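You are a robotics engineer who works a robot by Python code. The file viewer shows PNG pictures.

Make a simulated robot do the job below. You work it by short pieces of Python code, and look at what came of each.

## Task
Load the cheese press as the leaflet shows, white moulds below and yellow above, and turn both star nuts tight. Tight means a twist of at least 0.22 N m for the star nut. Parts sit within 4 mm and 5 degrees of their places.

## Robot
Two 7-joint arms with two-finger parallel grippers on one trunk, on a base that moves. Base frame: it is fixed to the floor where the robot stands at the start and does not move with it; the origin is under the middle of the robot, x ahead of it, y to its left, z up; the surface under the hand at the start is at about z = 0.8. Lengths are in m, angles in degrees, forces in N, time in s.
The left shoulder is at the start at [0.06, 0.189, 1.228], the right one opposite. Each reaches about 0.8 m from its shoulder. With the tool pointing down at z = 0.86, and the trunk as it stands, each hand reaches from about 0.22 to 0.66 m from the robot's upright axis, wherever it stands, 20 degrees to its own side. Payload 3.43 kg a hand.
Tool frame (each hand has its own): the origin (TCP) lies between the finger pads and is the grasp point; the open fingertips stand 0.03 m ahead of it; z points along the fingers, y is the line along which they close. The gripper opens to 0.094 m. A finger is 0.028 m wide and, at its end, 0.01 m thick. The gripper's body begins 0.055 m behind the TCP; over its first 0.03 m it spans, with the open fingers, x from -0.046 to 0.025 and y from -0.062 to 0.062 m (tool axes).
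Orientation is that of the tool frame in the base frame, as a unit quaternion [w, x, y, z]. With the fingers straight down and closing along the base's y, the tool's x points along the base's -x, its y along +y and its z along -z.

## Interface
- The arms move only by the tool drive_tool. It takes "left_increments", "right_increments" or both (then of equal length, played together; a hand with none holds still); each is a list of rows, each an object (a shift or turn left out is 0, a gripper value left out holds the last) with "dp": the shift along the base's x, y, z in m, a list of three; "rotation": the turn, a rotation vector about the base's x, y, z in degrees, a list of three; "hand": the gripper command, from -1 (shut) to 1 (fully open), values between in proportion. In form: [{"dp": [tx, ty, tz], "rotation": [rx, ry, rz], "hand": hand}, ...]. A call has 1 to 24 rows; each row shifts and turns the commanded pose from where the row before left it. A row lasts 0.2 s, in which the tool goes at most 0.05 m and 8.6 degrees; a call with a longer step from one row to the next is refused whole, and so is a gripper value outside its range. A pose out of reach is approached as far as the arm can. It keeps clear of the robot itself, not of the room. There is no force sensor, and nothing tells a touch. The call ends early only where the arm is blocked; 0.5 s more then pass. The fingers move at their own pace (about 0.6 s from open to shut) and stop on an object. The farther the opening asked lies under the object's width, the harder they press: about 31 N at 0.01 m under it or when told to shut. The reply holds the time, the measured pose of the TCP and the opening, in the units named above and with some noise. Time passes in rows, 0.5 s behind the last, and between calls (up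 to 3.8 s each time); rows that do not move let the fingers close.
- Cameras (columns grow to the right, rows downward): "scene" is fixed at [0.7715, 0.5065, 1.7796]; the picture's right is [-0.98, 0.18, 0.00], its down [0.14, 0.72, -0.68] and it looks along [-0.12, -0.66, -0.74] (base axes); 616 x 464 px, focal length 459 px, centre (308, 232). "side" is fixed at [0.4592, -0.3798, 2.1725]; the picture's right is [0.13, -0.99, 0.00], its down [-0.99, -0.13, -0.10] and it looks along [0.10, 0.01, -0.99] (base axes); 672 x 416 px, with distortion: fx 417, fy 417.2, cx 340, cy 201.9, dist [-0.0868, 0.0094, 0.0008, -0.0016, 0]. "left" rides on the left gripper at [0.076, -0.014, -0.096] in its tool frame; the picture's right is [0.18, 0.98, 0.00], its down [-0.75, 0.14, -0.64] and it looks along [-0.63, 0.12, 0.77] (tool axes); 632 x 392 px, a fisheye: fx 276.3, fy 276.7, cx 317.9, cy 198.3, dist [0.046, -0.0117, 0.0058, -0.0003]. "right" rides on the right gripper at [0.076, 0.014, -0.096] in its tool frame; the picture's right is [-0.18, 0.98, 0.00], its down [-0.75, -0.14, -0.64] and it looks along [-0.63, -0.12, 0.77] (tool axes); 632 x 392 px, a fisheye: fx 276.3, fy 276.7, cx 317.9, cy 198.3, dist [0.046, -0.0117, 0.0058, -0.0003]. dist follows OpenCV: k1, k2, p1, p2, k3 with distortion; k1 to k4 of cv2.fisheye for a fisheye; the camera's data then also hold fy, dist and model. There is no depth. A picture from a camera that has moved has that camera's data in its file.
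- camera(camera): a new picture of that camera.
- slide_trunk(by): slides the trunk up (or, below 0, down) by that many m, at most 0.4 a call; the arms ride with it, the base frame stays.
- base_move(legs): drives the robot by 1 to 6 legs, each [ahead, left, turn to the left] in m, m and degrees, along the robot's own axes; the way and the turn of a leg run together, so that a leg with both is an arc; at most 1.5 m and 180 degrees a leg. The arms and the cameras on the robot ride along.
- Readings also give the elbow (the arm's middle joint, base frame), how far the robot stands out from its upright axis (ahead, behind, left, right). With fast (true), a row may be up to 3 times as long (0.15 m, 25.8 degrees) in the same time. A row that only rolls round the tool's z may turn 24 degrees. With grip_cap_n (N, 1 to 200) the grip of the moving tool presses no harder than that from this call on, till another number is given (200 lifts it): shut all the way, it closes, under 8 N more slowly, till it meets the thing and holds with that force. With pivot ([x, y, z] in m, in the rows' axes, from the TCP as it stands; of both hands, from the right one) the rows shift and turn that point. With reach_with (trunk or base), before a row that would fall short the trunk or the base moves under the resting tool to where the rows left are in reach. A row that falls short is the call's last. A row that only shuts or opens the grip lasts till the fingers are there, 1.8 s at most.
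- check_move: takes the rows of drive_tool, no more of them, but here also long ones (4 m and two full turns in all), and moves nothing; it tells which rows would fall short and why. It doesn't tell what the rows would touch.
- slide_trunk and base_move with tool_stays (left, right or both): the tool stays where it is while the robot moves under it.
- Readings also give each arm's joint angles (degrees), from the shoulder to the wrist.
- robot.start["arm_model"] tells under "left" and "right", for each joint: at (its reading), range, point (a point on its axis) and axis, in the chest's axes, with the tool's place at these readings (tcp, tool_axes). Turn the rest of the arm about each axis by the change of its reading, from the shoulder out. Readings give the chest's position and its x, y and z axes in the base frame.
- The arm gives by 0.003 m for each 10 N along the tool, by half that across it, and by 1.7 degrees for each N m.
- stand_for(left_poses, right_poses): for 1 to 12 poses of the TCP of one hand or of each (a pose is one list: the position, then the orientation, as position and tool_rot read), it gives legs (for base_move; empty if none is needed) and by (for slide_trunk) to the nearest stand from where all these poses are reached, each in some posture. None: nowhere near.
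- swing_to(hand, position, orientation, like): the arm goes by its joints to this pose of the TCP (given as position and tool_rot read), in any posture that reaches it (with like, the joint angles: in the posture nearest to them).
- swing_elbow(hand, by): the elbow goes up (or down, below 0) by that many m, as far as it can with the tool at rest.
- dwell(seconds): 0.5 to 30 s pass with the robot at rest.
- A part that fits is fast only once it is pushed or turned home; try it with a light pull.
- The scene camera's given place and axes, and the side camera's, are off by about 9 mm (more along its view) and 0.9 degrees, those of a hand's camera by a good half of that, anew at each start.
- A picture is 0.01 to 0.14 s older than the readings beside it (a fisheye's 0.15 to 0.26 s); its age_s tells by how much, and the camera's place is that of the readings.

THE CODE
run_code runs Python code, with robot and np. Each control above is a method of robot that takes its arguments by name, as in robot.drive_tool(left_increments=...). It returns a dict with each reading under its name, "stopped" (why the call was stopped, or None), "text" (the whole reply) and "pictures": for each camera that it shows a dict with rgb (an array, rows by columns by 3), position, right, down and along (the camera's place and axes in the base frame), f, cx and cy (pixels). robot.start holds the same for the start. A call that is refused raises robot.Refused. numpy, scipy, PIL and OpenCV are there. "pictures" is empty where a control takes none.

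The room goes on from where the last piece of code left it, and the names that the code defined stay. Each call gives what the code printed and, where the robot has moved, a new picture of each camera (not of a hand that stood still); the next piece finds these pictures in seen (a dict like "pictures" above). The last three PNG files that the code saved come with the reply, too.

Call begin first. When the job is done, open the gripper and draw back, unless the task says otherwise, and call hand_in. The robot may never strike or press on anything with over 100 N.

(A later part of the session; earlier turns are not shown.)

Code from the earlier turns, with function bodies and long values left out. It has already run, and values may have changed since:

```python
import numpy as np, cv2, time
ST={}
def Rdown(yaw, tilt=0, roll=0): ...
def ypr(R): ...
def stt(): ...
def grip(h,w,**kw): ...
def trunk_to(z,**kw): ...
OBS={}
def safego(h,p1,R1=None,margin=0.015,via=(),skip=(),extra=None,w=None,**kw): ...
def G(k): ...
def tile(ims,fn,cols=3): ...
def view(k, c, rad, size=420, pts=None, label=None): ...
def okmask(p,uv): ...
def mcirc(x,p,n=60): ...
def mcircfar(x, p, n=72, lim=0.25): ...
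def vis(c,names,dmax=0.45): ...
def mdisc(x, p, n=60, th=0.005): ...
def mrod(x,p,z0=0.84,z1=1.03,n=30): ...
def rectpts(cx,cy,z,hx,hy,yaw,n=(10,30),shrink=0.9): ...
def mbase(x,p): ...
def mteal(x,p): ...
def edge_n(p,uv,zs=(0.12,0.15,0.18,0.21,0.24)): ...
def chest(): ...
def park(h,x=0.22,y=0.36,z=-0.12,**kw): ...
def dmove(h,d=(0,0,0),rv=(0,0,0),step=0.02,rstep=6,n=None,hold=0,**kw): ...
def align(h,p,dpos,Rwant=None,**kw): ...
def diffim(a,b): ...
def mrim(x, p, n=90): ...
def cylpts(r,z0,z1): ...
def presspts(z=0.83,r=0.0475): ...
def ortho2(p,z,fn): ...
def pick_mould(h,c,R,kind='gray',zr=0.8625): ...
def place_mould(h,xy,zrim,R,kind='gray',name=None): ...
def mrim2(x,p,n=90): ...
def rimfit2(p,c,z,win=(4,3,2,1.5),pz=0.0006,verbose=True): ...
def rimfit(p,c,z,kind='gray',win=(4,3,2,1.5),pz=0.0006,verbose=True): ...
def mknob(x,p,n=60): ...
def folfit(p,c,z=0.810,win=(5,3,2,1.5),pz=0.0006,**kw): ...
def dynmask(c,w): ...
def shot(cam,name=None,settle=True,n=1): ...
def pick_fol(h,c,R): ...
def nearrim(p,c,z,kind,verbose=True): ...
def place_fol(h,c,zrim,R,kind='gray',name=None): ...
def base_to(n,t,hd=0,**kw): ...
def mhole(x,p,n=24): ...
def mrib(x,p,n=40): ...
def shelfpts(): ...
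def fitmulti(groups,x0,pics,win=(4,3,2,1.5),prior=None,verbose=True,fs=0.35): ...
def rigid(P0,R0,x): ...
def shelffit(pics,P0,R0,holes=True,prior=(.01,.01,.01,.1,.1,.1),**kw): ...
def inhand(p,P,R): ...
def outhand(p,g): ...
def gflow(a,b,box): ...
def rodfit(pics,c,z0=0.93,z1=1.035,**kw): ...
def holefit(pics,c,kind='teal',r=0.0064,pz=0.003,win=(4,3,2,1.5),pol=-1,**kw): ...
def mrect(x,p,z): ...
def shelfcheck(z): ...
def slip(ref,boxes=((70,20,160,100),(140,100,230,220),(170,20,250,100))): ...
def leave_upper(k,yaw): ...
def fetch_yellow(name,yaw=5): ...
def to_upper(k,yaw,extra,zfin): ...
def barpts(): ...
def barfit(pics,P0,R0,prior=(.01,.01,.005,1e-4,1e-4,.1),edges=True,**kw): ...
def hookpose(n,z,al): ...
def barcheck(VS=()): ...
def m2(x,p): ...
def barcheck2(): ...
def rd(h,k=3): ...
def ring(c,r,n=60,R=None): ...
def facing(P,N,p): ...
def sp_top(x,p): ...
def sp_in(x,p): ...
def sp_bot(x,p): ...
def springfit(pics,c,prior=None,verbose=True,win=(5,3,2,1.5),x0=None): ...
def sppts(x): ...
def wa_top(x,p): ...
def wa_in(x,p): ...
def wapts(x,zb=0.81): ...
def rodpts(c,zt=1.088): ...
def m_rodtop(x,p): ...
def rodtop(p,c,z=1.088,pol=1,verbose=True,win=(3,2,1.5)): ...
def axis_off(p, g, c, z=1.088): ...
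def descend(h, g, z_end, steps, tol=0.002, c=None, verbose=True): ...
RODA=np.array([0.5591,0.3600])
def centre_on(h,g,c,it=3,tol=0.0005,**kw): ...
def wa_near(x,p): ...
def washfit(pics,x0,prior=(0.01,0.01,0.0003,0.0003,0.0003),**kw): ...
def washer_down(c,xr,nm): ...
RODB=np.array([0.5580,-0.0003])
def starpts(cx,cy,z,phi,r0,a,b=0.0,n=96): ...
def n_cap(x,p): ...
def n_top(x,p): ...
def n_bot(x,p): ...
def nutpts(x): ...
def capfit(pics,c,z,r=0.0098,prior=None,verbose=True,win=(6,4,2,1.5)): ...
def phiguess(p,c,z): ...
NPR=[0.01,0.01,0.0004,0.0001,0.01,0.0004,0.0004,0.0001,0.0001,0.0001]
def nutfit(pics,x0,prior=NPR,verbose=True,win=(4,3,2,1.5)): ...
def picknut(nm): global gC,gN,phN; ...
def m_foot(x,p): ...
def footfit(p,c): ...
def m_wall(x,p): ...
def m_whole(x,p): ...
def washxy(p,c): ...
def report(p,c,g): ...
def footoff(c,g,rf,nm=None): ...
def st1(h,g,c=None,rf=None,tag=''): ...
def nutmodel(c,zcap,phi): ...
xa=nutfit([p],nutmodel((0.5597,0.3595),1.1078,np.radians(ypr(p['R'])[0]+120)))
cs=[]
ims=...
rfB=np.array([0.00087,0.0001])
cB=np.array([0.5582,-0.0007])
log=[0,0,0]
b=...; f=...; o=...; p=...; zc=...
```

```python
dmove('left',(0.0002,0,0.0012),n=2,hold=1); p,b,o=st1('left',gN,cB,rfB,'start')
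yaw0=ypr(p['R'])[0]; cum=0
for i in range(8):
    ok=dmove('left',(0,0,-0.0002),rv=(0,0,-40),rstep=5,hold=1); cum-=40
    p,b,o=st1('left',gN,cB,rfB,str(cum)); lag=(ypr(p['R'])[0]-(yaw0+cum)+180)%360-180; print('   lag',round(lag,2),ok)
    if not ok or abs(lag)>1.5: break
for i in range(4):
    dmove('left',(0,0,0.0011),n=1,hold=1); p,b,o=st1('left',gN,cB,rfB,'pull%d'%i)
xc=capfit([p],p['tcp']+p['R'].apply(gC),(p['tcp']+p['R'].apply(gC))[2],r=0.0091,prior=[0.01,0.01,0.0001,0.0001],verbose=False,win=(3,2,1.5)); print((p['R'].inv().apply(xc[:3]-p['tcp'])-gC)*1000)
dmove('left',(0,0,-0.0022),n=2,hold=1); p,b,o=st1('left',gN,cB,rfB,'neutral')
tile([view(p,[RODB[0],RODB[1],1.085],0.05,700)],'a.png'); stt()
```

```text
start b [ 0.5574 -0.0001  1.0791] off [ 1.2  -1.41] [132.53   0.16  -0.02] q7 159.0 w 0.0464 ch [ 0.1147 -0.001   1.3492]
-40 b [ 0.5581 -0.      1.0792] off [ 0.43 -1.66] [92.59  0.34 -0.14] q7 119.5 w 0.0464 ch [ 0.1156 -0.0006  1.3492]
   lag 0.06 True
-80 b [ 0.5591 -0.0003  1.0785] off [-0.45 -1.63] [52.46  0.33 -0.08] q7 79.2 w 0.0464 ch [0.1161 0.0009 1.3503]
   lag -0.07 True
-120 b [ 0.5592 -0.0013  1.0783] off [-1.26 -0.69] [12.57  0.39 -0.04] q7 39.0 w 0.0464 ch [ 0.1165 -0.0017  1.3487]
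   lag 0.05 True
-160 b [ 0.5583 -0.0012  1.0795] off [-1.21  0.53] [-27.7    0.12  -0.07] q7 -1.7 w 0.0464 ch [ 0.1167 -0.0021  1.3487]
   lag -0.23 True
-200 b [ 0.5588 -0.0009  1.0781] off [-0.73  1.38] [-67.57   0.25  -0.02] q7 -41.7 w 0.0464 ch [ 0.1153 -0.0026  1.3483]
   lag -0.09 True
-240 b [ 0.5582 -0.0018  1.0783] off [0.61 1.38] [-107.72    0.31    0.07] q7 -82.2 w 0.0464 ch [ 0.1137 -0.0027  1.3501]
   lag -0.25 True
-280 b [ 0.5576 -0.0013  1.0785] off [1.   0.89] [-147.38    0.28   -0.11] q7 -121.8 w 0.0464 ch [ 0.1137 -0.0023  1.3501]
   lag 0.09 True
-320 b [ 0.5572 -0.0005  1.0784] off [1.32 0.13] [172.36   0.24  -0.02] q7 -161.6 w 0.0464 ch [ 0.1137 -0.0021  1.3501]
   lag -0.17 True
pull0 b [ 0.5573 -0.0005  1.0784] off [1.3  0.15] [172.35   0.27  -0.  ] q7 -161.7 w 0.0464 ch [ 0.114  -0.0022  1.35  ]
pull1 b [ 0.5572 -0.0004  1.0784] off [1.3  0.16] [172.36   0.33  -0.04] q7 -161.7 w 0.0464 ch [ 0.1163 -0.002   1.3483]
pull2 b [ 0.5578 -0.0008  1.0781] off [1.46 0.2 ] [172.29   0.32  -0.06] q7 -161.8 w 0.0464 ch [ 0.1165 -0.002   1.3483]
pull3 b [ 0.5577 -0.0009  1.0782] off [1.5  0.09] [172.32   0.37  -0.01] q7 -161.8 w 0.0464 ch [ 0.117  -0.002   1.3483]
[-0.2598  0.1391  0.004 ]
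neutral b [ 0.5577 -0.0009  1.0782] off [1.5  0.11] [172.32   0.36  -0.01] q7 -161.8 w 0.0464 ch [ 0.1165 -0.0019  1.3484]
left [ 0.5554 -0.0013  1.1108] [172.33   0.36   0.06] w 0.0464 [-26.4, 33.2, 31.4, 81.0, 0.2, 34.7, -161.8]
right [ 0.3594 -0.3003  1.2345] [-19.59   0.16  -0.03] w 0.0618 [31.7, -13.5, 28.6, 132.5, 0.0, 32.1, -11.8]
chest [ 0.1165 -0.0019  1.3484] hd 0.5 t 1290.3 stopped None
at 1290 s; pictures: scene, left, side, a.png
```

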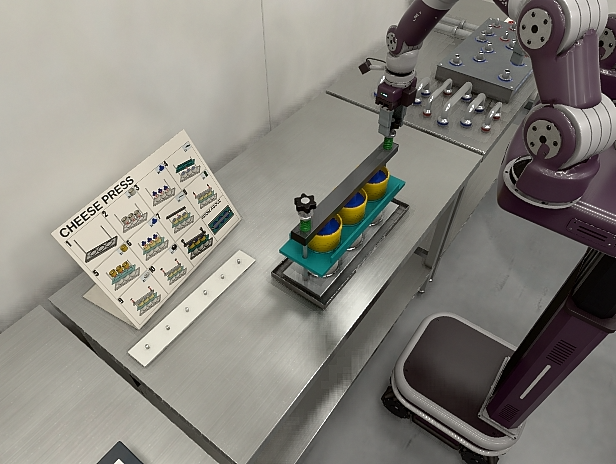

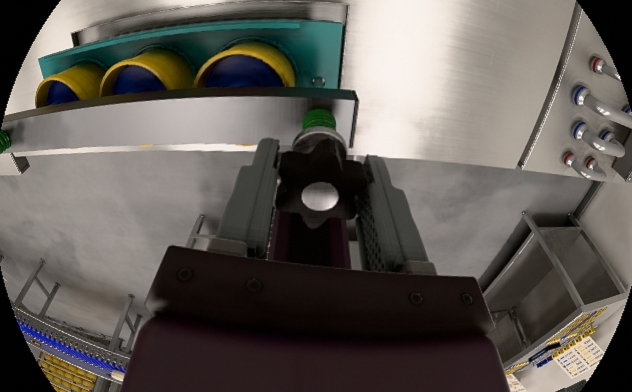

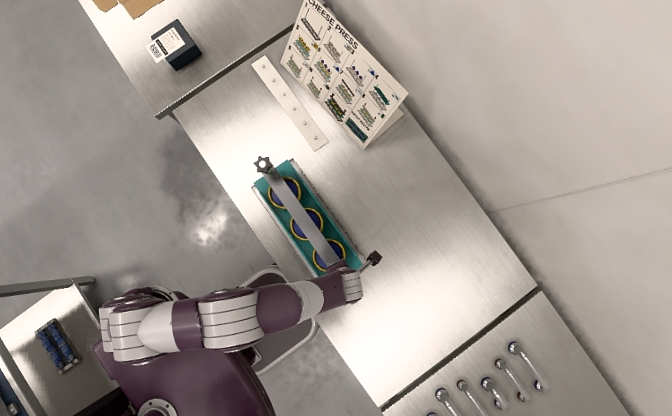

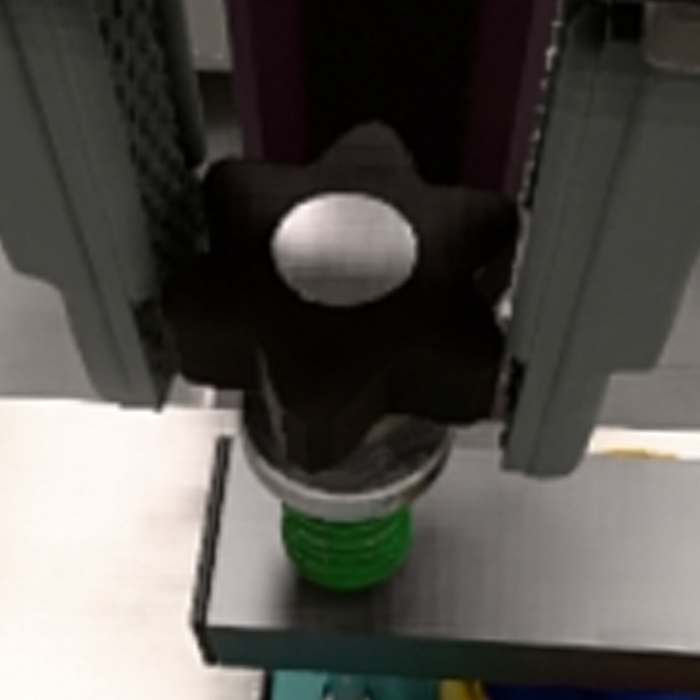

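```python
grip('left',0.066); dmove('left',(0,0,0.012),step=0.006)
p=shot('left','NB0',n=3); xb=nutfit([p],nutmodel((0.5582,-0.0007),1.1075,np.radians(ypr(p['R'])[0]+120))); print(np.degrees(xb[4]/0.02)%60)
OBS['NB']=('cyl',0.5582,-0.0007,0.025,1.07,1.109)
dmove('left',(0,0,0.08),step=0.025)
dmove('left',(0,0.05,0),rv=(0,0,180),rstep=8); stt()
print(safego('left',np.array([0.56,0.185,1.21]),Rdown(0)))
base_to(0.10,0.18,0); stt()
print(safego('left',np.array([0.5597,0.3595,1.16]),Rdown(60)))
grip('right',0.066)
print(safego('right',np.array([0.50,-0.02,1.21]),Rdown(0)))
print(safego('right',np.array([0.5582,-0.0007,1.16]),Rdown(60)))
pl=shot('left',n=3); pr=shot('right',n=3,settle=False)
xa=nutfit([pl],nutmodel((0.5597,0.3595),1.1077,xa[4]/0.02)); xb=nutfit([pr],nutmodel((0.5582,-0.0007),1.1075,xb[4]/0.02)); print(np.degrees(xa[4]/0.02)%60,np.degrees(xb[4]/0.02)%60)
tile([view(pl,[RODA[0],RODA[1],1.09],0.045,500,pts=nutpts(xa)),view(pr,[RODB[0],RODB[1],1.09],0.045,500,pts=nutpts(xb))],'a.png'); stt()
```

```text
fit [ 0.5586 -0.0006  1.1074  0.009   0.1022  1.1058  1.0922  0.0202  0.0038  0.0001] n [40, 9, 20] med 0.09
52.75814001302905
left [0.5547 0.0504 1.2047] [-7.51  0.15 -0.05] w 0.0662 [-20.0, 19.3, 28.1, 88.8, 0.0, 43.6, 12.0]
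right [ 0.3588 -0.3014  1.2324] [-19.59   0.22  -0.13] w 0.0618 [31.7, -13.4, 28.6, 132.4, 0.0, 32.1, -11.8]
chest [ 0.1161 -0.0016  1.3484] hd 0.4 t 1299.7 stopped None
True
left [0.5486 0.3634 1.2092] [-0.54 -0.15  0.06] w 0.0662 [-0.9, 15.9, 29.1, 92.5, -0.1, 42.6, 0.5]
right [ 0.3432 -0.1196  1.2319] [-19.84   0.22  -0.13] w 0.0618 [31.7, -13.4, 28.6, 132.4, 0.0, 32.1, -11.8]
chest [0.1011 0.1796 1.3493] hd 0.2 t 1305.6 stopped None
True
True
True
  fit [ 0.5594  0.3594  1.1077  0.0091 -0.0144  1.106   1.0924  0.0202  0.0038  0.0001] n [40, 35, 19] med 0.1
  fit [ 0.5581 -0.0001  1.1074  0.0092  0.102   1.1057  1.0924  0.0198  0.0037  0.0001] n [40, 34, 28] med 0.11
18.671789617073962 52.25754096797107
left [0.5597 0.3599 1.1596] [60.33 -0.1   0.13] w 0.0662 [-1.3, 22.6, 33.1, 88.3, 0.0, 36.0, 61.5]
right [ 0.5573 -0.0001  1.1591] [59.86  0.27  0.32] w 0.0656 [-0.8, 26.1, 25.2, 94.9, 0.8, 33.8, -59.7]
chest [0.1031 0.1795 1.3561] hd 0.2 t 1313.8 stopped None
at 1314 s; pictures: scene, right, left, side, a.png
```

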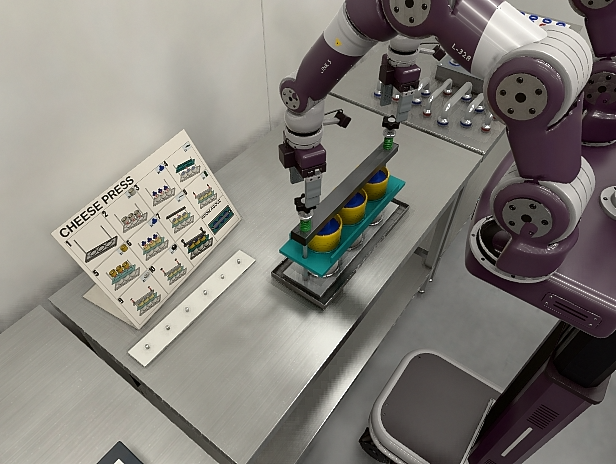

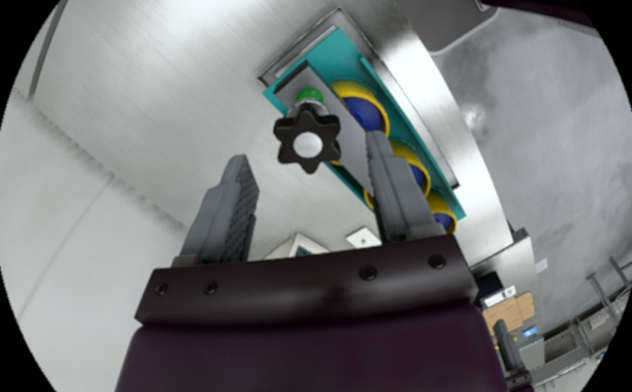

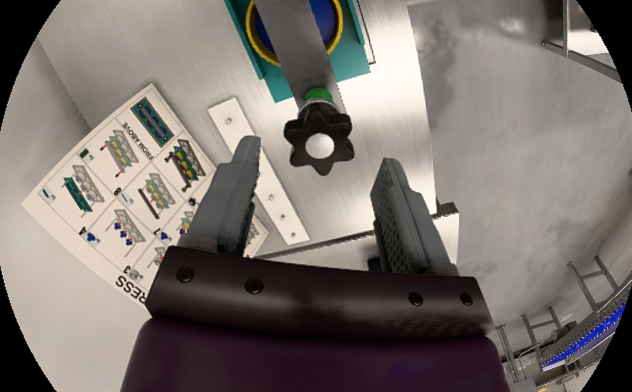

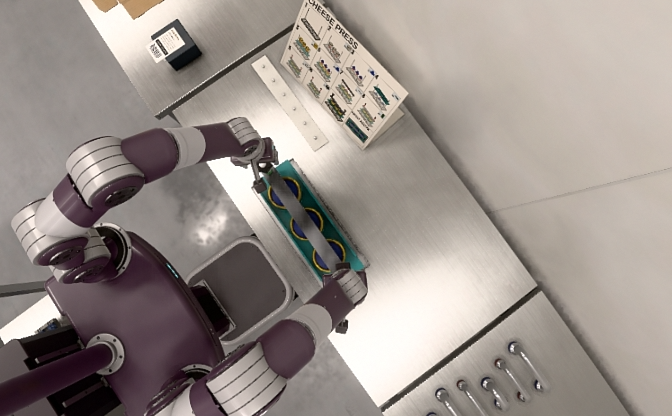

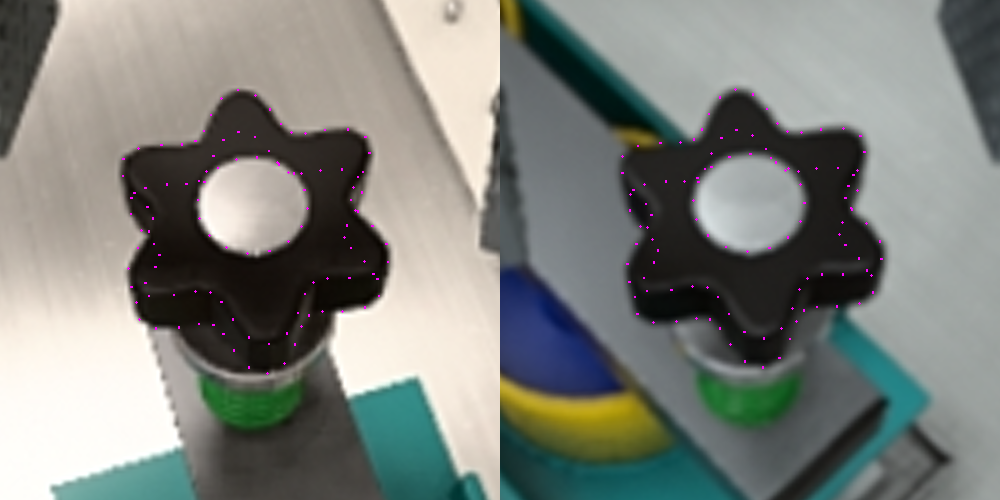

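```python
NS={'left':dict(c=np.array([0.5596,0.3595]),z=1.1077,phi=18.7,tot=320.,cy=ypr(pl['R'])[0],log=[]),
    'right':dict(c=np.array([0.5582,-0.0003]),z=1.1074,phi=52.3,tot=320.,cy=ypr(pr['R'])[0],log=[])}
PITCH=0.0015
def wrap(a,m=360.): return (a+m/2)%m-m/2
def turn(h,ang,d=(0,0,0),rxy=(0,0),**kw):
    ok=dmove(h,d,rv=(rxy[0],rxy[1],ang),**kw); NS[h]['cy']+=ang; return ok
def seenut(h,n=2,zprior=0.0004,settle=False,phi=None):
    S=NS[h]; p=shot(h,n=n,settle=settle); pr_=list(NPR); pr_[2]=pr_[5]=pr_[6]=zprior
    x=nutfit([p],nutmodel(S['c'],S['z'],np.radians(S['phi'] if phi is None else phi)),prior=pr_,verbose=False); return p,x,np.degrees(x[4]/0.02)
def regrip(h,force=20,ymax=158):
    S=NS[h]
    y=S['phi']+60*np.floor((ymax-S['phi'])/60)
    p=shot(h,settle=False)
    assert p['w']>0.06
    if not turn(h,y-S['cy'],rstep=8,hold=1): return False
    for it in range(3):
        p,x,ph=seenut(h,settle=(it==0))
        d=np.array([x[0],x[1],x[2]+0.003])-p['tcp']; dy=wrap(ph-ypr(p['R'])[0],60); tl=(Rdown(ypr(p['R'])[0])*p['R'].inv()).as_rotvec(degrees=True)
        if np.abs(d[:2]).max()>0.005 or abs(dy)>6: print('bad fit',d,dy); return False
        S['phi']=ph
        if np.abs(d[:2]).max()<0.0007 and abs(d[2])<0.0015 and abs(dy)<0.7: break
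        turn(h,dy if abs(dy)>0.7 else 0,d=d*np.array([0.8,0.8,1]),rxy=tl[:2]*0.5 if np.abs(tl[:2]).max()>0.3 else (0,0),step=0.012,hold=1)
    grip(h,0.0,grip_cap_n=force); dmove(h,(0,0,0),n=2)
    p,x,ph=seenut(h); S['rel0']=wrap(ph-ypr(p['R'])[0],60); S['phi']=ph; S['w0']=p['w']; S['g']=p['R'].inv().apply(x[:3]-p['tcp'])
    print(h,'gripped w',p['w'],'g',(S['g']*1000).round(1),'rel',round(S['rel0'],2),'yaw',round(ypr(p['R'])[0],1),'nut',x[:3]); return True
def drive(h,total,step=60,lagmax=1.0,verbose=True):
    S=NS[h]; done=0
    while done<total-1e-6:
        a=min(step,total-done,S['cy']+163)
        if a<1: break
        ok=turn(h,-a,d=(0,0,-PITCH*a/360),rstep=6,hold=1); done+=a; S['phi']-=a; S['z']-=PITCH*a/360
        p,x,ph=seenut(h); yw=ypr(p['R'])[0]; lag=wrap(yw-S['cy']); rel=wrap(ph-yw,60)-S['rel0']; S['tot']+=a-(ph-S['phi']); S['phi']=ph
        zc=(p['tcp']+p['R'].apply(S['g']))[2]
        S['log'].append((S['tot'],lag,rel,p['w'],zc,S['cy']))
        if verbose: print('  %s tot %.0f yaw %.0f lag %.2f rel %.2f w %.4f zcap %.4f (model %.4f) xy %s'%(h[0],S['tot'],S['cy'],lag,rel,p['w'],zc,S['z'],((p['tcp'][:2]-S['c'])*1000).round(1)))
        if not ok or abs(lag)>lagmax or abs(rel)>2.0 or p['w']>S['w0']+0.0006: print('  -> resist',ok); return False
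    return True
def letgo(h): grip(h,0.066)
for h in ('left','right'):
    if regrip(h): drive(h,300); letgo(h)
stt()
```

```text
left gripped w 0.0463 g [-0.8  0.2  3.2] rel -0.08 yaw 138.6 nut [0.5594 0.3599 1.1076]
  l tot 380 yaw 79 lag -0.43 rel 0.10 w 0.0463 zcap 1.1078 (model 1.1074) xy [0.1 0.1]
  l tot 440 yaw 19 lag -0.38 rel -0.00 w 0.0463 zcap 1.1068 (model 1.1072) xy [0.5 0.7]
  l tot 500 yaw -41 lag -0.00 rel 0.05 w 0.0463 zcap 1.1069 (model 1.1069) xy [-0.4  0.7]
  l tot 560 yaw -101 lag -0.09 rel 0.08 w 0.0463 zcap 1.1075 (model 1.1067) xy [0.1 0.9]
  l tot 620 yaw -161 lag 0.08 rel 0.14 w 0.0463 zcap 1.1069 (model 1.1064) xy [0.1 0.3]
right gripped w 0.0466 g [-2.1 -0.3  2.9] rel -0.52 yaw 112.8 nut [0.5571 0.0013 1.1073]
  r tot 381 yaw 52 lag 0.07 rel -0.11 w 0.0466 zcap 1.1081 (model 1.1071) xy [-2.1 -1.2]
  r tot 440 yaw -8 lag 0.56 rel 0.04 w 0.0466 zcap 1.1070 (model 1.1069) xy [-2.5  0. ]
  r tot 500 yaw -68 lag 0.26 rel -0.07 w 0.0466 zcap 1.1072 (model 1.1066) xy [-0.9  1. ]
  r tot 560 yaw -128 lag 0.46 rel 0.08 w 0.0466 zcap 1.1070 (model 1.1064) xy [0.1 0.8]
  r tot 595 yaw -163 lag 0.38 rel 0.22 w 0.0466 zcap 1.1066 (model 1.1063) xy [0.1 0.2]
left [0.5598 0.3599 1.1106] [-161.6     0.11    0.03] w 0.0667 [-1.4, 27.9, 34.9, 87.0, 0.1, 30.1, -160.4]
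right [ 0.5569 -0.0018  1.1101] [-162.66   -0.16   -0.28] w 0.0665 [-0.8, 30.5, 29.2, 92.0, 0.3, 28.2, 163.3]
chest [0.1023 0.1797 1.3502] hd 0.2 t 1353.1 stopped None
at 1353 s; pictures: scene, right, left, side
```

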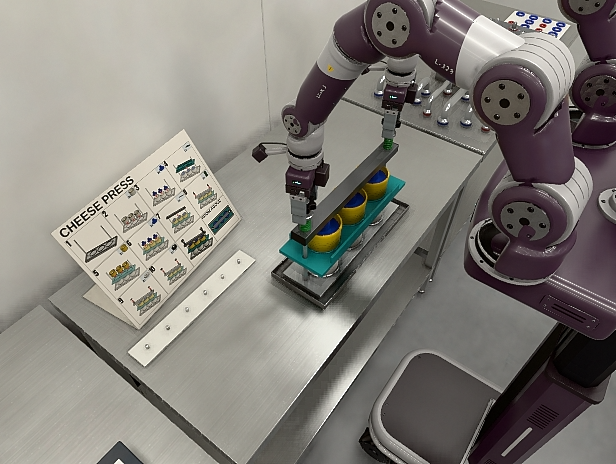

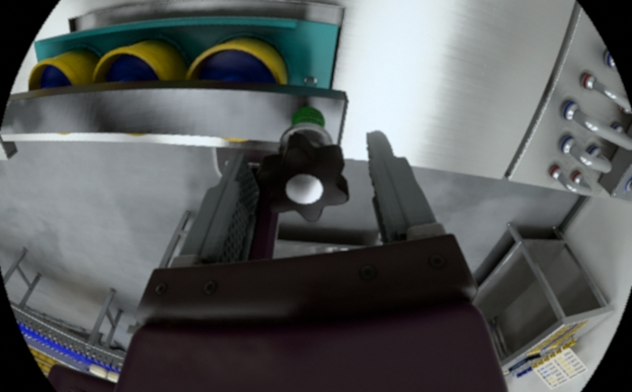

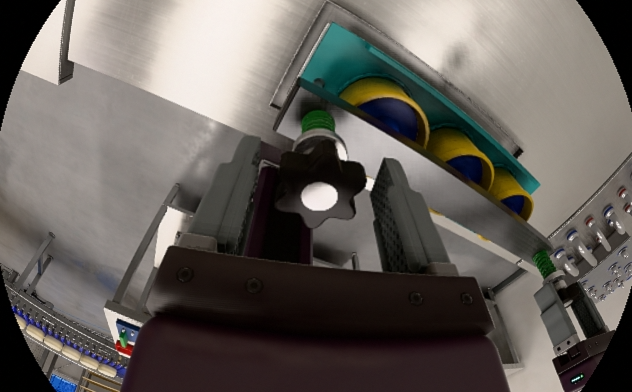

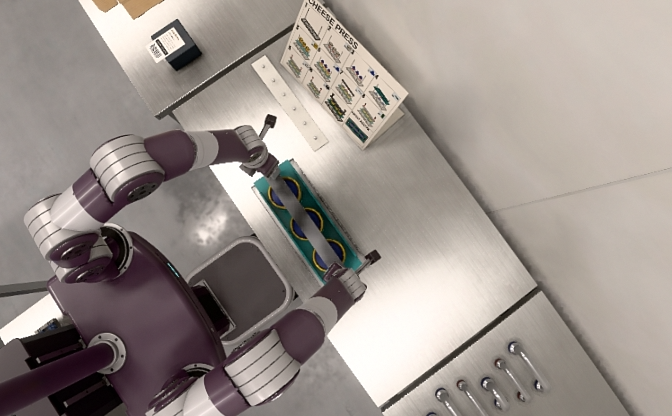

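```python
def regrip(h,force=20,ymax=158,verbose=False):
    S=NS[h]
    y=S['phi']+60*np.floor((ymax-S['phi'])/60)
    p=shot(h,settle=False)
    assert p['w']>0.06
    if not turn(h,y-S['cy'],rstep=8,hold=1): return False
    for it in range(5):
        p,x,ph=seenut(h,settle=(it==0))
        d=np.array([x[0],x[1],x[2]+0.003])-p['tcp']; dy=wrap(ph-ypr(p['R'])[0],60); tl=(Rdown(ypr(p['R'])[0])*p['R'].inv()).as_rotvec(degrees=True)
        if verbose: print('   d',(d*1000).round(1),round(dy,2),tl.round(2))
        if np.abs(d[:2]).max()>0.005 or abs(dy)>6: print('bad fit',d,dy); return False
        S['phi']=ph
        if (np.abs(d[:2]).max()<0.0008 and abs(d[2])<0.0018 and abs(dy)<0.8) or it==4: break
        turn(h,dy if abs(dy)>0.8 else 0,d=d*np.array([0.55,0.55,0.7]),rxy=tl[:2]*0.4 if np.abs(tl[:2]).max()>0.35 else (0,0),step=0.012,hold=1)
    grip(h,0.0,grip_cap_n=force); dmove(h,(0,0,0),n=2)
    p,x,ph=seenut(h); S['rel0']=wrap(ph-ypr(p['R'])[0],60); S['phi']=ph; S['w0']=p['w']; S['g']=p['R'].inv().apply(x[:3]-p['tcp'])
    print(h,'gripped w',p['w'],'g',(S['g']*1000).round(1),'rel',round(S['rel0'],2),'yaw',round(ypr(p['R'])[0],1),'nut',x[:3]); return True
NS['left']['z']=1.1068; NS['right']['z']=1.1067
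stop=False
for k in range(2):
    for h in ('left','right'):
        if not regrip(h,verbose=True): stop=True; break
        r=drive(h,300,lagmax=1.1); letgo(h)
        if not r: stop=True; break
    if stop: break
stt()
```

```text
d [-0.6 -1.1 -1.4] 12.33 [ 0.04 -0.16 -0.  ]
bad fit [-0.0006 -0.0011 -0.0014] 12.328966351708345
left [0.5589 0.3593 1.1107] [-173.96    0.21    0.08] w 0.0667 [-1.4, 27.9, 34.9, 87.0, 0.1, 30.3, -172.8]
right [ 0.5564 -0.0017  1.1103] [-162.55   -0.16   -0.28] w 0.0665 [-0.8, 30.5, 29.2, 92.0, 0.3, 28.1, 163.3]
chest [0.1019 0.1797 1.3502] hd 0.2 t 1354.4 stopped None
at 1354 s; pictures: scene, left, side
```

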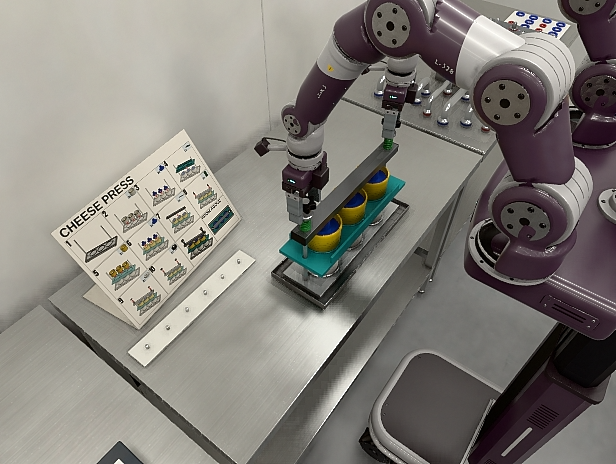

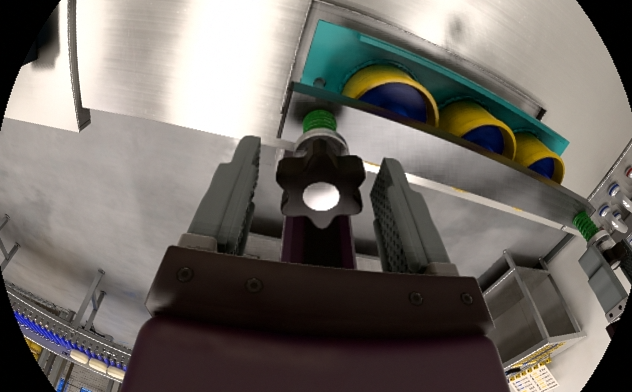

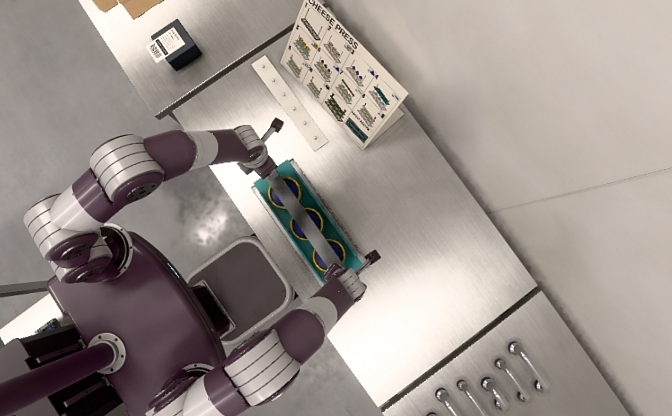

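```python
def turn(h,ang,d=(0,0,0),rxy=(0,0),hold=0,**kw):
    n=int(np.ceil(abs(ang)/150)) or 1
    for i in range(n):
        ok=dmove(h,np.array(d,float)/n,rv=(rxy[0]/n,rxy[1]/n,ang/n),hold=hold if i==n-1 else 0,**kw); NS[h]['cy']+=ang/n
        if not ok: return False
    return True
print(dmove('left',(0,0,0),rv=(0,0,30),rstep=6,hold=2)); p=shot('left'); print(ypr(p['R']),p['tcp']); NS['left']['cy']=ypr(p['R'])[0]; print(NS['left']['phi'])
stop=False
for k in range(2):
    for h in ('left','right'):
        if not regrip(h,verbose=True): stop=True; break
        r=drive(h,300,lagmax=1.2); letgo(h)
        if not r: stop=True; break
    if stop: break
stt()
```

```text
True
[-144.1598    0.1166   -0.2128] [0.5592 0.3595 1.1103]
-281.1631711755062
   d [-0.2 -0.3 -1.6] -0.12 [-0.29  0.14  0.  ]
left gripped w 0.0463 g [0.6 0.  3. ] rel -0.08 yaw 138.7 nut [0.5595 0.3595 1.1068]
  l tot 679 yaw 79 lag 0.25 rel -0.06 w 0.0463 zcap 1.1075 (model 1.1065) xy [-0.   1.2]
  l tot 739 yaw 19 lag 0.24 rel -0.09 w 0.0463 zcap 1.1058 (model 1.1063) xy [-0.1  0.4]
  l tot 800 yaw -41 lag 0.13 rel -0.07 w 0.0463 zcap 1.1067 (model 1.1060) xy [-0.2 -0.2]
  l tot 860 yaw -101 lag 0.20 rel -0.10 w 0.0463 zcap 1.1057 (model 1.1058) xy [-0.9 -0.7]
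  l tot 920 yaw -161 lag -0.04 rel 0.05 w 0.0463 zcap 1.1062 (model 1.1055) xy [-0.3 -0.4]
   d [-0.   1.8  0.4] -0.1 [-0.09 -0.19 -0.  ]
   d [0.  1.7 0.4] 0.0 [-0.12 -0.07  0.  ]
   d [ 0.3  0.3 -0.2] -0.01 [-0.12 -0.09  0.  ]
right gripped w 0.0465 g [-0.2 -0.5  4.6] rel -0.55 yaw 137.4 nut [0.5562 0.0005 1.1066]
  r tot 655 yaw 77 lag 0.08 rel -0.04 w 0.0465 zcap 1.1056 (model 1.1064) xy [-1.   1.3]
  r tot 715 yaw 17 lag 0.40 rel -0.06 w 0.0465 zcap 1.1050 (model 1.1062) xy [-0.   0.4]
  r tot 775 yaw -43 lag 0.43 rel 0.05 w 0.0465 zcap 1.1054 (model 1.1059) xy [-0.1 -0.7]
  r tot 835 yaw -103 lag 0.46 rel 0.25 w 0.0465 zcap 1.1051 (model 1.1057) xy [-1.2  0.3]
  r tot 895 yaw -163 lag 0.60 rel 0.01 w 0.0465 zcap 1.1042 (model 1.1054) xy [-1.9 -0.3]
   d [ 0.8 -0.1 -2.1] 0.26 [-0.29 -0.19  0.  ]
   d [ 0.9  0.2 -0.9] 0.32 [-0.31 -0.15  0.  ]
   d [-0.4  1.  -1.3] 0.25 [-0.25 -0.15  0.  ]
   d [-0.8 -0.1  0.8] 0.26 [-0.23 -0.18  0.  ]
   d [-0.5 -0.3  0.7] 0.29 [-0.23 -0.17  0.  ]
left gripped w 0.0464 g [0.7 0.2 2.5] rel -0.05 yaw 138.8 nut [0.5598 0.3597 1.1055]
  l tot 980 yaw 79 lag 0.08 rel -0.06 w 0.0464 zcap 1.1048 (model 1.1053) xy [0.4 0.6]
  l tot 1040 yaw 19 lag -0.29 rel -0.08 w 0.0464 zcap 1.1047 (model 1.1050) xy [1.3 0.9]
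  l tot 1100 yaw -41 lag -0.24 rel 0.01 w 0.0464 zcap 1.1041 (model 1.1048) xy [ 0.9 -0.3]
  l tot 1160 yaw -101 lag 0.15 rel -0.04 w 0.0464 zcap 1.1052 (model 1.1045) xy [-0.4  0.2]
  l tot 1220 yaw -161 lag -0.35 rel 0.15 w 0.0464 zcap 1.1046 (model 1.1043) xy [-1.2 -0. ]
   d [-0.3  0.1 -2.3] 0.03 [-0.35  0.09  0.  ]
   d [ 0.1 -0.5 -1. ] -0.0 [-0.37  0.13  0.  ]
right gripped w 0.0465 g [ 0.5 -0.3  3.2] rel -0.29 yaw 137.1 nut [0.5575 0.0003 1.1053]
  r tot 955 yaw 77 lag 0.28 rel -0.21 w 0.0465 zcap 1.1056 (model 1.1052) xy [-0.4  1.7]
  r tot 1015 yaw 17 lag 0.31 rel -0.10 w 0.0465 zcap 1.1047 (model 1.1049) xy [-0.2 -0. ]
  r tot 1075 yaw -43 lag 0.26 rel -0.04 w 0.0465 zcap 1.1044 (model 1.1047) xy [-0.7 -0.3]
  r tot 1134 yaw -103 lag 0.18 rel 0.26 w 0.0465 zcap 1.1050 (model 1.1044) xy [-0.8 -1.5]
  r tot 1195 yaw -163 lag 0.21 rel -0.06 w 0.0465 zcap 1.1041 (model 1.1042) xy [-1.1 -0.3]
left [0.5572 0.3608 1.1082] [-161.35    0.11    0.03] w 0.0666 [-1.4, 28.4, 34.4, 87.5, -0.2, 29.6, -159.8]
right [0.5572 0.0013 1.1101] [-162.8     0.14   -0.08] w 0.0666 [-1.1, 29.5, 31.6, 89.7, 0.2, 29.2, 163.9]
chest [0.1018 0.1795 1.3504] hd 0.2 t 1461.1 stopped None
at 1461 s; pictures: scene, left, side
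```

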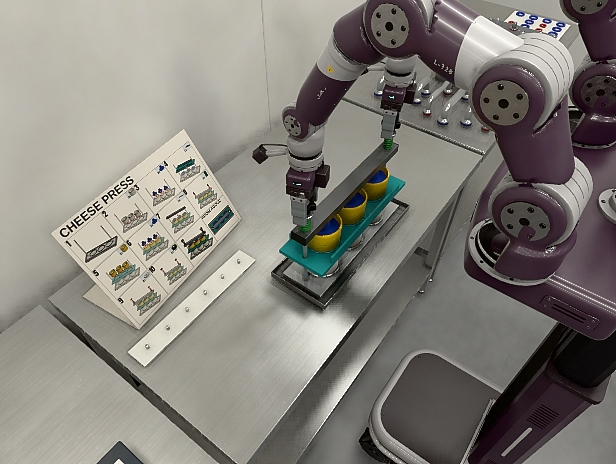

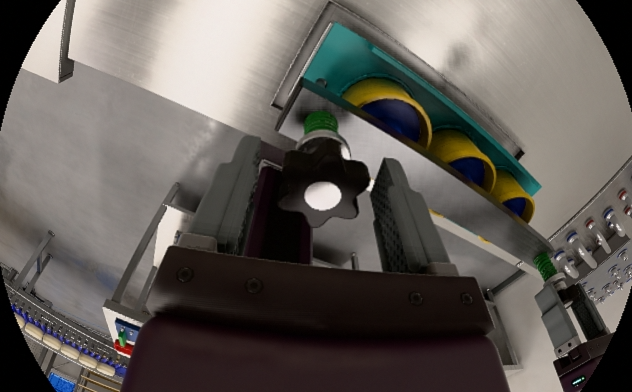

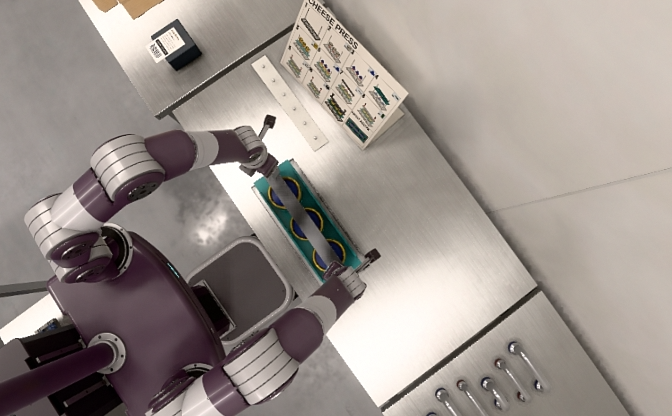

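```python
BASE={'left':0.0,'right':0.33}
def drive(h,total,step=60,lagmax=0.8,verbose=True,relmax=2.0):
    S=NS[h]; done=0
    while done<total-1e-6:
        a=min(step,total-done,S['cy']+163.5)
        if a<1: break
        ok=turn(h,-a,d=(0,0,-PITCH*a/360),rstep=5,hold=1); done+=a; S['phi']-=a; S['z']-=PITCH*a/360
        p,x,ph=seenut(h); yw=ypr(p['R'])[0]; lag=wrap(yw-S['cy'])-BASE[h]; rel=wrap(ph-yw,60)-S['rel0']; S['tot']+=a-(ph-S['phi']); S['phi']=ph
        zc=(p['tcp']+p['R'].apply(S['g']))[2]
        S['log'].append((S['tot'],lag+BASE[h],rel,p['w'],zc,S['cy']))
        if verbose: print('  %s tot %.0f yaw %.0f lag %.2f rel %.2f w %.4f zcap %.4f (model %.4f) xy %s'%(h[0],S['tot'],S['cy'],lag,rel,p['w'],zc,S['z'],((p['tcp'][:2]-S['c'])*1000).round(1)))
        if not ok or abs(lag)>lagmax or abs(rel)>relmax or p['w']>S['w0']+0.0006: print('  -> resist',ok); return False
    return True
for h in ('left','right'):
    if not regrip(h,force=12): break
    r=drive(h,300,step=30); letgo(h)
stt()
```

```text
left gripped w 0.047 g [0.5 0.1 4.8] rel -0.1 yaw 138.4 nut [0.5597 0.3594 1.1042]
  l tot 1249 yaw 109 lag 0.36 rel -0.11 w 0.0470 zcap 1.1041 (model 1.1042) xy [-0.6  0.6]
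  l tot 1280 yaw 79 lag 0.09 rel -0.00 w 0.0470 zcap 1.1038 (model 1.1040) xy [ 0.1 -0.3]
  l tot 1310 yaw 49 lag 0.14 rel -0.02 w 0.0470 zcap 1.1037 (model 1.1039) xy [0.8 0.5]
  l tot 1340 yaw 19 lag 0.15 rel 0.00 w 0.0470 zcap 1.1030 (model 1.1038) xy [-0.  -0.1]
  l tot 1369 yaw -11 lag 0.23 rel 0.19 w 0.0470 zcap 1.1034 (model 1.1037) xy [ 0.  -0.3]
  l tot 1399 yaw -41 lag 0.25 rel 0.28 w 0.0470 zcap 1.1035 (model 1.1035) xy [ 0.3 -0.4]
  l tot 1424 yaw -71 lag 0.51 rel 5.01 w 0.0470 zcap 1.1033 (model 1.1034) xy [-0.3  1.7]
  -> resist True
right gripped w 0.0467 g [ 1.7 -0.1  2.1] rel -0.21 yaw 137.0 nut [ 0.557  -0.0003  1.104 ]
  r tot 1224 yaw 107 lag -0.09 rel -0.06 w 0.0467 zcap 1.1044 (model 1.1041) xy [-2.   2.4]
  r tot 1255 yaw 77 lag -0.24 rel 0.01 w 0.0467 zcap 1.1041 (model 1.1039) xy [-0.4  2. ]
  r tot 1284 yaw 47 lag -0.14 rel 0.05 w 0.0467 zcap 1.1043 (model 1.1038) xy [-0.  1.]
  r tot 1314 yaw 17 lag -0.09 rel 0.21 w 0.0467 zcap 1.1038 (model 1.1037) xy [0.2 0.5]
  r tot 1344 yaw -13 lag -0.22 rel 0.23 w 0.0467 zcap 1.1038 (model 1.1036) xy [0.7 0.3]
  r tot 1374 yaw -43 lag -0.30 rel 0.31 w 0.0467 zcap 1.1040 (model 1.1034) xy [-0.  -0.6]
  r tot 1404 yaw -73 lag -0.39 rel 0.68 w 0.0467 zcap 1.1045 (model 1.1033) xy [-0.8 -1.6]
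  r tot 1425 yaw -103 lag -0.19 rel 9.07 w 0.0463 zcap 1.1045 (model 1.1032) xy [-1.4  1. ]
  -> resist True
left [0.5577 0.3601 1.1079] [-71.56  -0.06  -0.1 ] w 0.0658 [-1.4, 28.9, 35.0, 86.8, 0.1, 29.3, -70.4]
right [0.5579 0.0003 1.1068] [-102.84    0.22   -0.06] w 0.0658 [-1.4, 30.3, 31.9, 89.6, -0.4, 28.2, 104.7]
chest [0.1018 0.18   1.3544] hd 0.2 t 1512.1 stopped None
at 1512 s; pictures: scene, right, left, side
```

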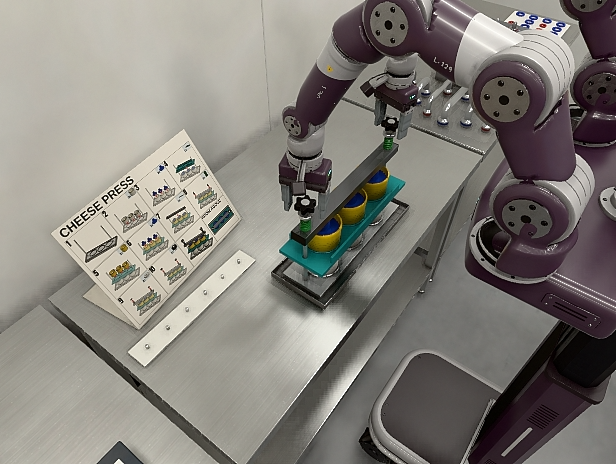

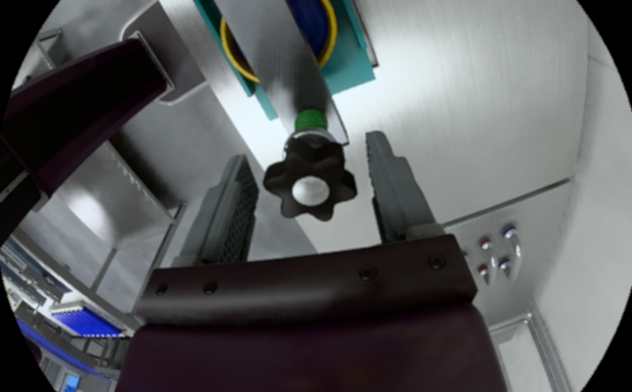

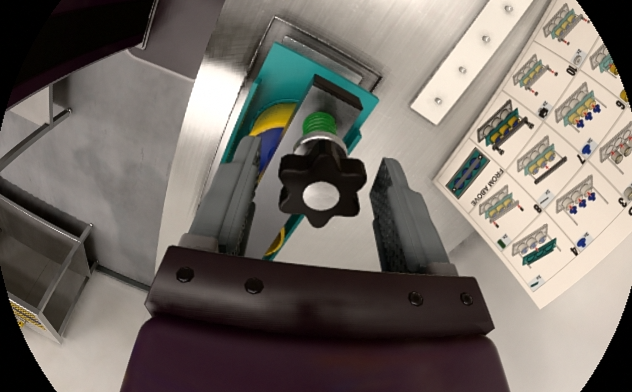

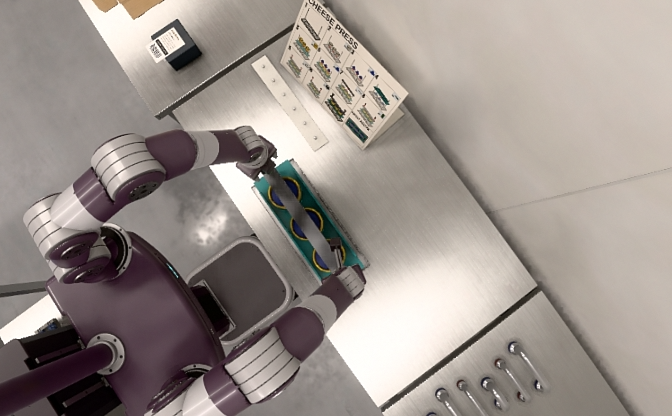

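```python
ims=[]
for h in ('left','right'):
    S=NS[h]
    for it in range(3):
        p,x,ph=seenut(h,n=3); S['phi']=ph
    print(h,x[:3],round(ph%60,2),round(wrap(ph-ypr(p['R'])[0],60),2)); ims.append(view(p,[S['c'][0],S['c'][1],1.085],0.04,600,pts=nutpts(x)))
tile(ims,'a.png')
h='left'; S=NS[h]
if regrip(h,force=12,ymax=60):
    p=shot(h,n=2); z0=p['tcp'][2]; zc=z0
    def capin(p,g):
        c=p['tcp']+p['R'].apply(g)
        # slip along the tool axis only
        m=lambda x,pp: (lambda PN:(PN[0],PN[0]+PN[1]*0.0005))(ring(c+p['R'].apply([0,x[1],x[0]]),0.0091,40))
        x=fitmulti([(m,'gray',1,4)],[0,0],[p],win=(5,3,2,1.5),verbose=False); return x
    g=S['g'].copy(); s0=capin(p,g)[0]; g[2]+=s0
    sl=0
    for i in range(10):
        ok=dmove(h,(0,0,-0.001),n=1,hold=1); zc-=0.001
        p=shot(h,n=2,settle=False); s=capin(p,g+[0,0,sl])[0]; sl+=s
        print(i,ok,'give %.1f mm'%((p['tcp'][2]-zc)*1000),'slip %.2f mm'%(sl*1000),'give2 %.1f'%((z0+sl-zc)*1000),p['w'],chest()[0] if isinstance(chest(),tuple) else chest())
        if not ok or abs(sl)>0.002: break
    dmove(h,(0,0,z0+sl-zc),step=0.002,hold=1); letgo(h)
stt()
```

```text
left [0.5596 0.3608 1.1034] 54.58 6.13
right [ 0.5582 -0.0006  1.1031] 28.43 11.35
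left gripped w 0.0467 g [0.3 0.1 3.8] rel 0.06 yaw 54.4 nut [0.5595 0.3607 1.1032]
0 True give 1.0 mm slip -0.00 mm give2 1.0 0.0467 [0.1018 0.1819 1.3558]
1 True give 2.0 mm slip -0.01 mm give2 2.0 0.0467 [0.101  0.1801 1.3549]
2 True give 3.0 mm slip -0.01 mm give2 3.0 0.0467 [0.1007 0.18   1.3549]
3 True give 3.7 mm slip -0.11 mm give2 3.9 0.0467 [0.1007 0.1791 1.3551]
4 True give 4.5 mm slip -0.35 mm give2 4.7 0.0467 [0.1003 0.1791 1.3551]
5 True give 5.0 mm slip -0.64 mm give2 5.4 0.0472 [0.1002 0.1791 1.3551]
6 True give 5.0 mm slip -1.67 mm give2 5.3 0.0468 [0.1002 0.1791 1.355 ]
7 True give 4.8 mm slip -2.81 mm give2 5.2 0.0468 [0.1002 0.1791 1.355 ]
left [0.5593 0.3586 1.1038] [54.34 -0.12 -0.11] w 0.0656 [-1.4, 29.6, 34.9, 86.7, 0.5, 28.6, 55.3]
right [ 0.5564 -0.0005  1.1071] [-102.84    0.22   -0.06] w 0.0658 [-1.4, 30.3, 31.9, 89.6, -0.4, 28.2, 104.6]
chest [0.1027 0.1798 1.3549] hd 0.2 t 1525.7 stopped None
at 1526 s; pictures: scene, left, side, a.png
```

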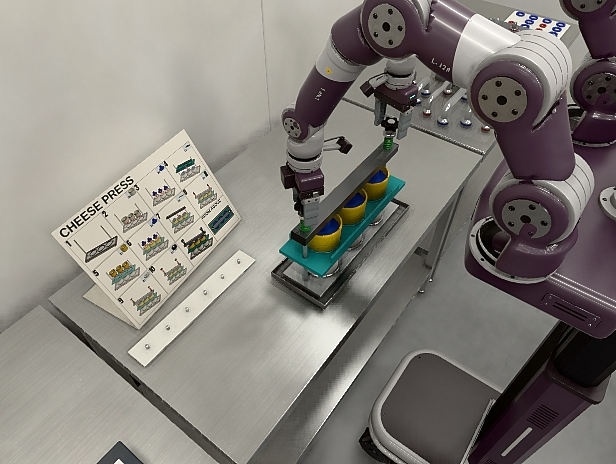

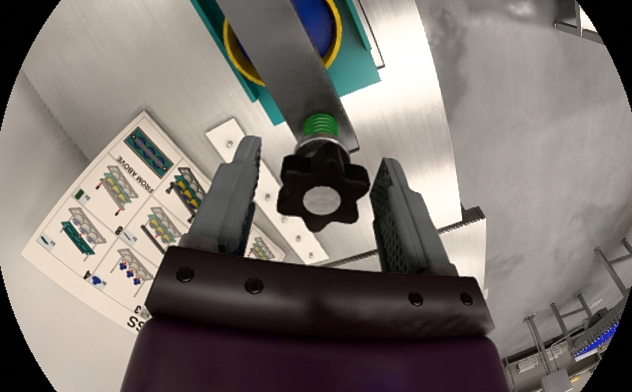

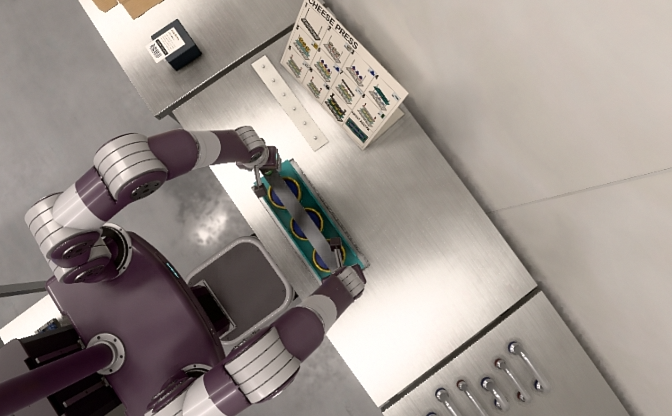

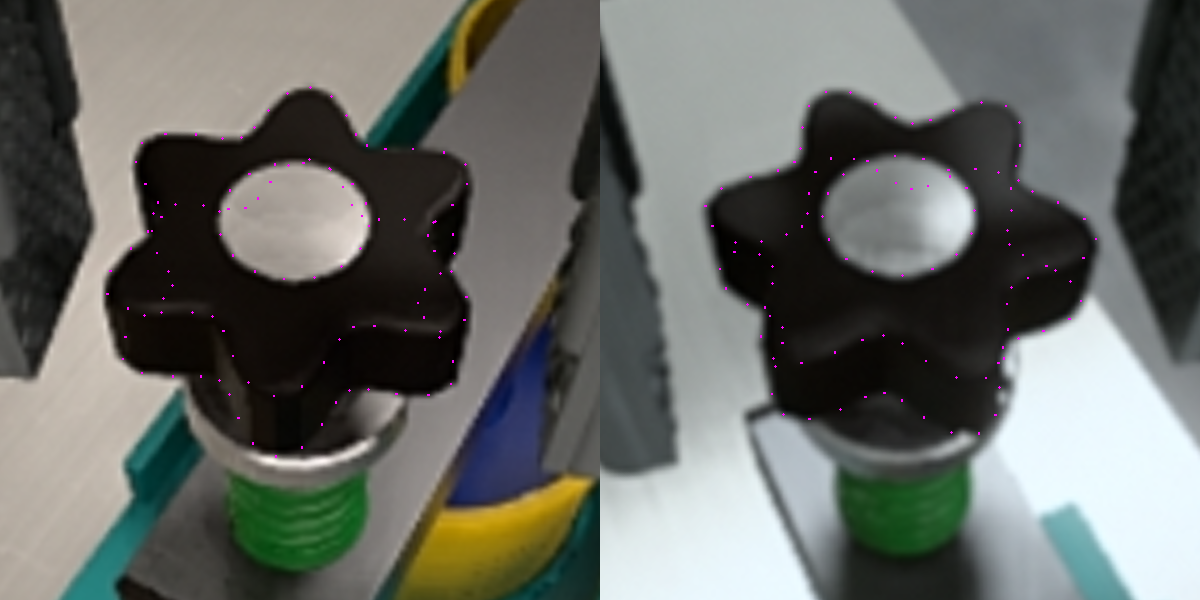

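```python
def snug(h,force=17,step=3,nmax=20,ymax=60):
    S=NS[h]
    if not regrip(h,force=force,ymax=ymax): return False
    ph0=S['phi']; p=shot(h,n=2,settle=False); print('  start lag',round(wrap(ypr(p['R'])[0]-S['cy'])-BASE[h],2))
    slipped=0
    for i in range(nmax):
        ok=turn(h,-step,n=2,hold=0)
        p,x,ph=seenut(h,n=3,phi=S['phi']-step*0.5); yw=ypr(p['R'])[0]; lag=wrap(yw-S['cy'])-BASE[h]; rel=wrap(ph-yw,60)-S['rel0']
        print('  %s cmd %d nut turned %.1f lag %.2f rel %.2f w %.4f xy %s'%(h[0],(i+1)*step,ph0-ph,lag,rel,p['w'],((p['tcp'][:2]-S['c'])*1000).round(1)))
        S['tot']+=S['phi']-ph; S['phi']=ph
        if not ok or lag>1.6 or rel>5: break
    letgo(h); p,x,ph=seenut(h,n=3,settle=True); print('  after release turned',round(ph0-ph,2),'lag',round(wrap(ypr(p['R'])[0]-S['cy'])-BASE[h],2),x[:3]); S['phi']=ph
    return True
NS['left']['z']=1.1033; NS['right']['z']=1.1031
snug('left'); snug('right'); stt()
```

```text
left gripped w 0.0464 g [0.5 0.  3. ] rel 0.14 yaw 54.3 nut [0.5594 0.3593 1.1032]
  start lag -0.14
  l cmd 3 nut turned 2.3 lag 0.55 rel 0.05 w 0.0464 xy [-0.3  0.7]
  l cmd 6 nut turned 4.7 lag 0.67 rel 0.45 w 0.0464 xy [0.  0.7]
  l cmd 9 nut turned 5.3 lag 0.46 rel 3.12 w 0.0464 xy [0.6 1.5]
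  l cmd 12 nut turned 5.2 lag 0.61 rel 6.06 w 0.0463 xy [1.4 2. ]
  after release turned 5.08 lag 0.11 [0.5601 0.3604 1.1032]
right gripped w 0.0467 g [ 0.1 -0.2  2.7] rel -0.11 yaw 28.5 nut [ 0.5573 -0.0006  1.1031]
  start lag -0.29
  r cmd 3 nut turned 2.3 lag 0.26 rel 0.16 w 0.0467 xy [-0.8 -0.3]
  r cmd 6 nut turned 4.1 lag 0.68 rel 0.98 w 0.0467 xy [-0.4  0. ]
  r cmd 9 nut turned 5.1 lag 0.15 rel 3.42 w 0.0467 xy [-0.7  0.1]
  r cmd 12 nut turned 5.1 lag 0.40 rel 6.19 w 0.0465 xy [0.6 0.2]
  after release turned 4.97 lag -0.3 [ 0.5576 -0.0002  1.103 ]
left [0.5581 0.3614 1.1074] [42.53 -0.22 -0.12] w 0.0661 [-1.1, 29.1, 34.8, 87.0, 0.4, 29.0, 43.3]
right [0.5597 0.     1.1057] [16.51 -0.03  0.11] w 0.0664 [-1.1, 30.8, 31.6, 89.3, 0.1, 28.1, -15.3]
chest [0.1026 0.1807 1.3553] hd 0.2 t 1546.1 stopped None
at 1546 s; pictures: scene, right, left, side
```

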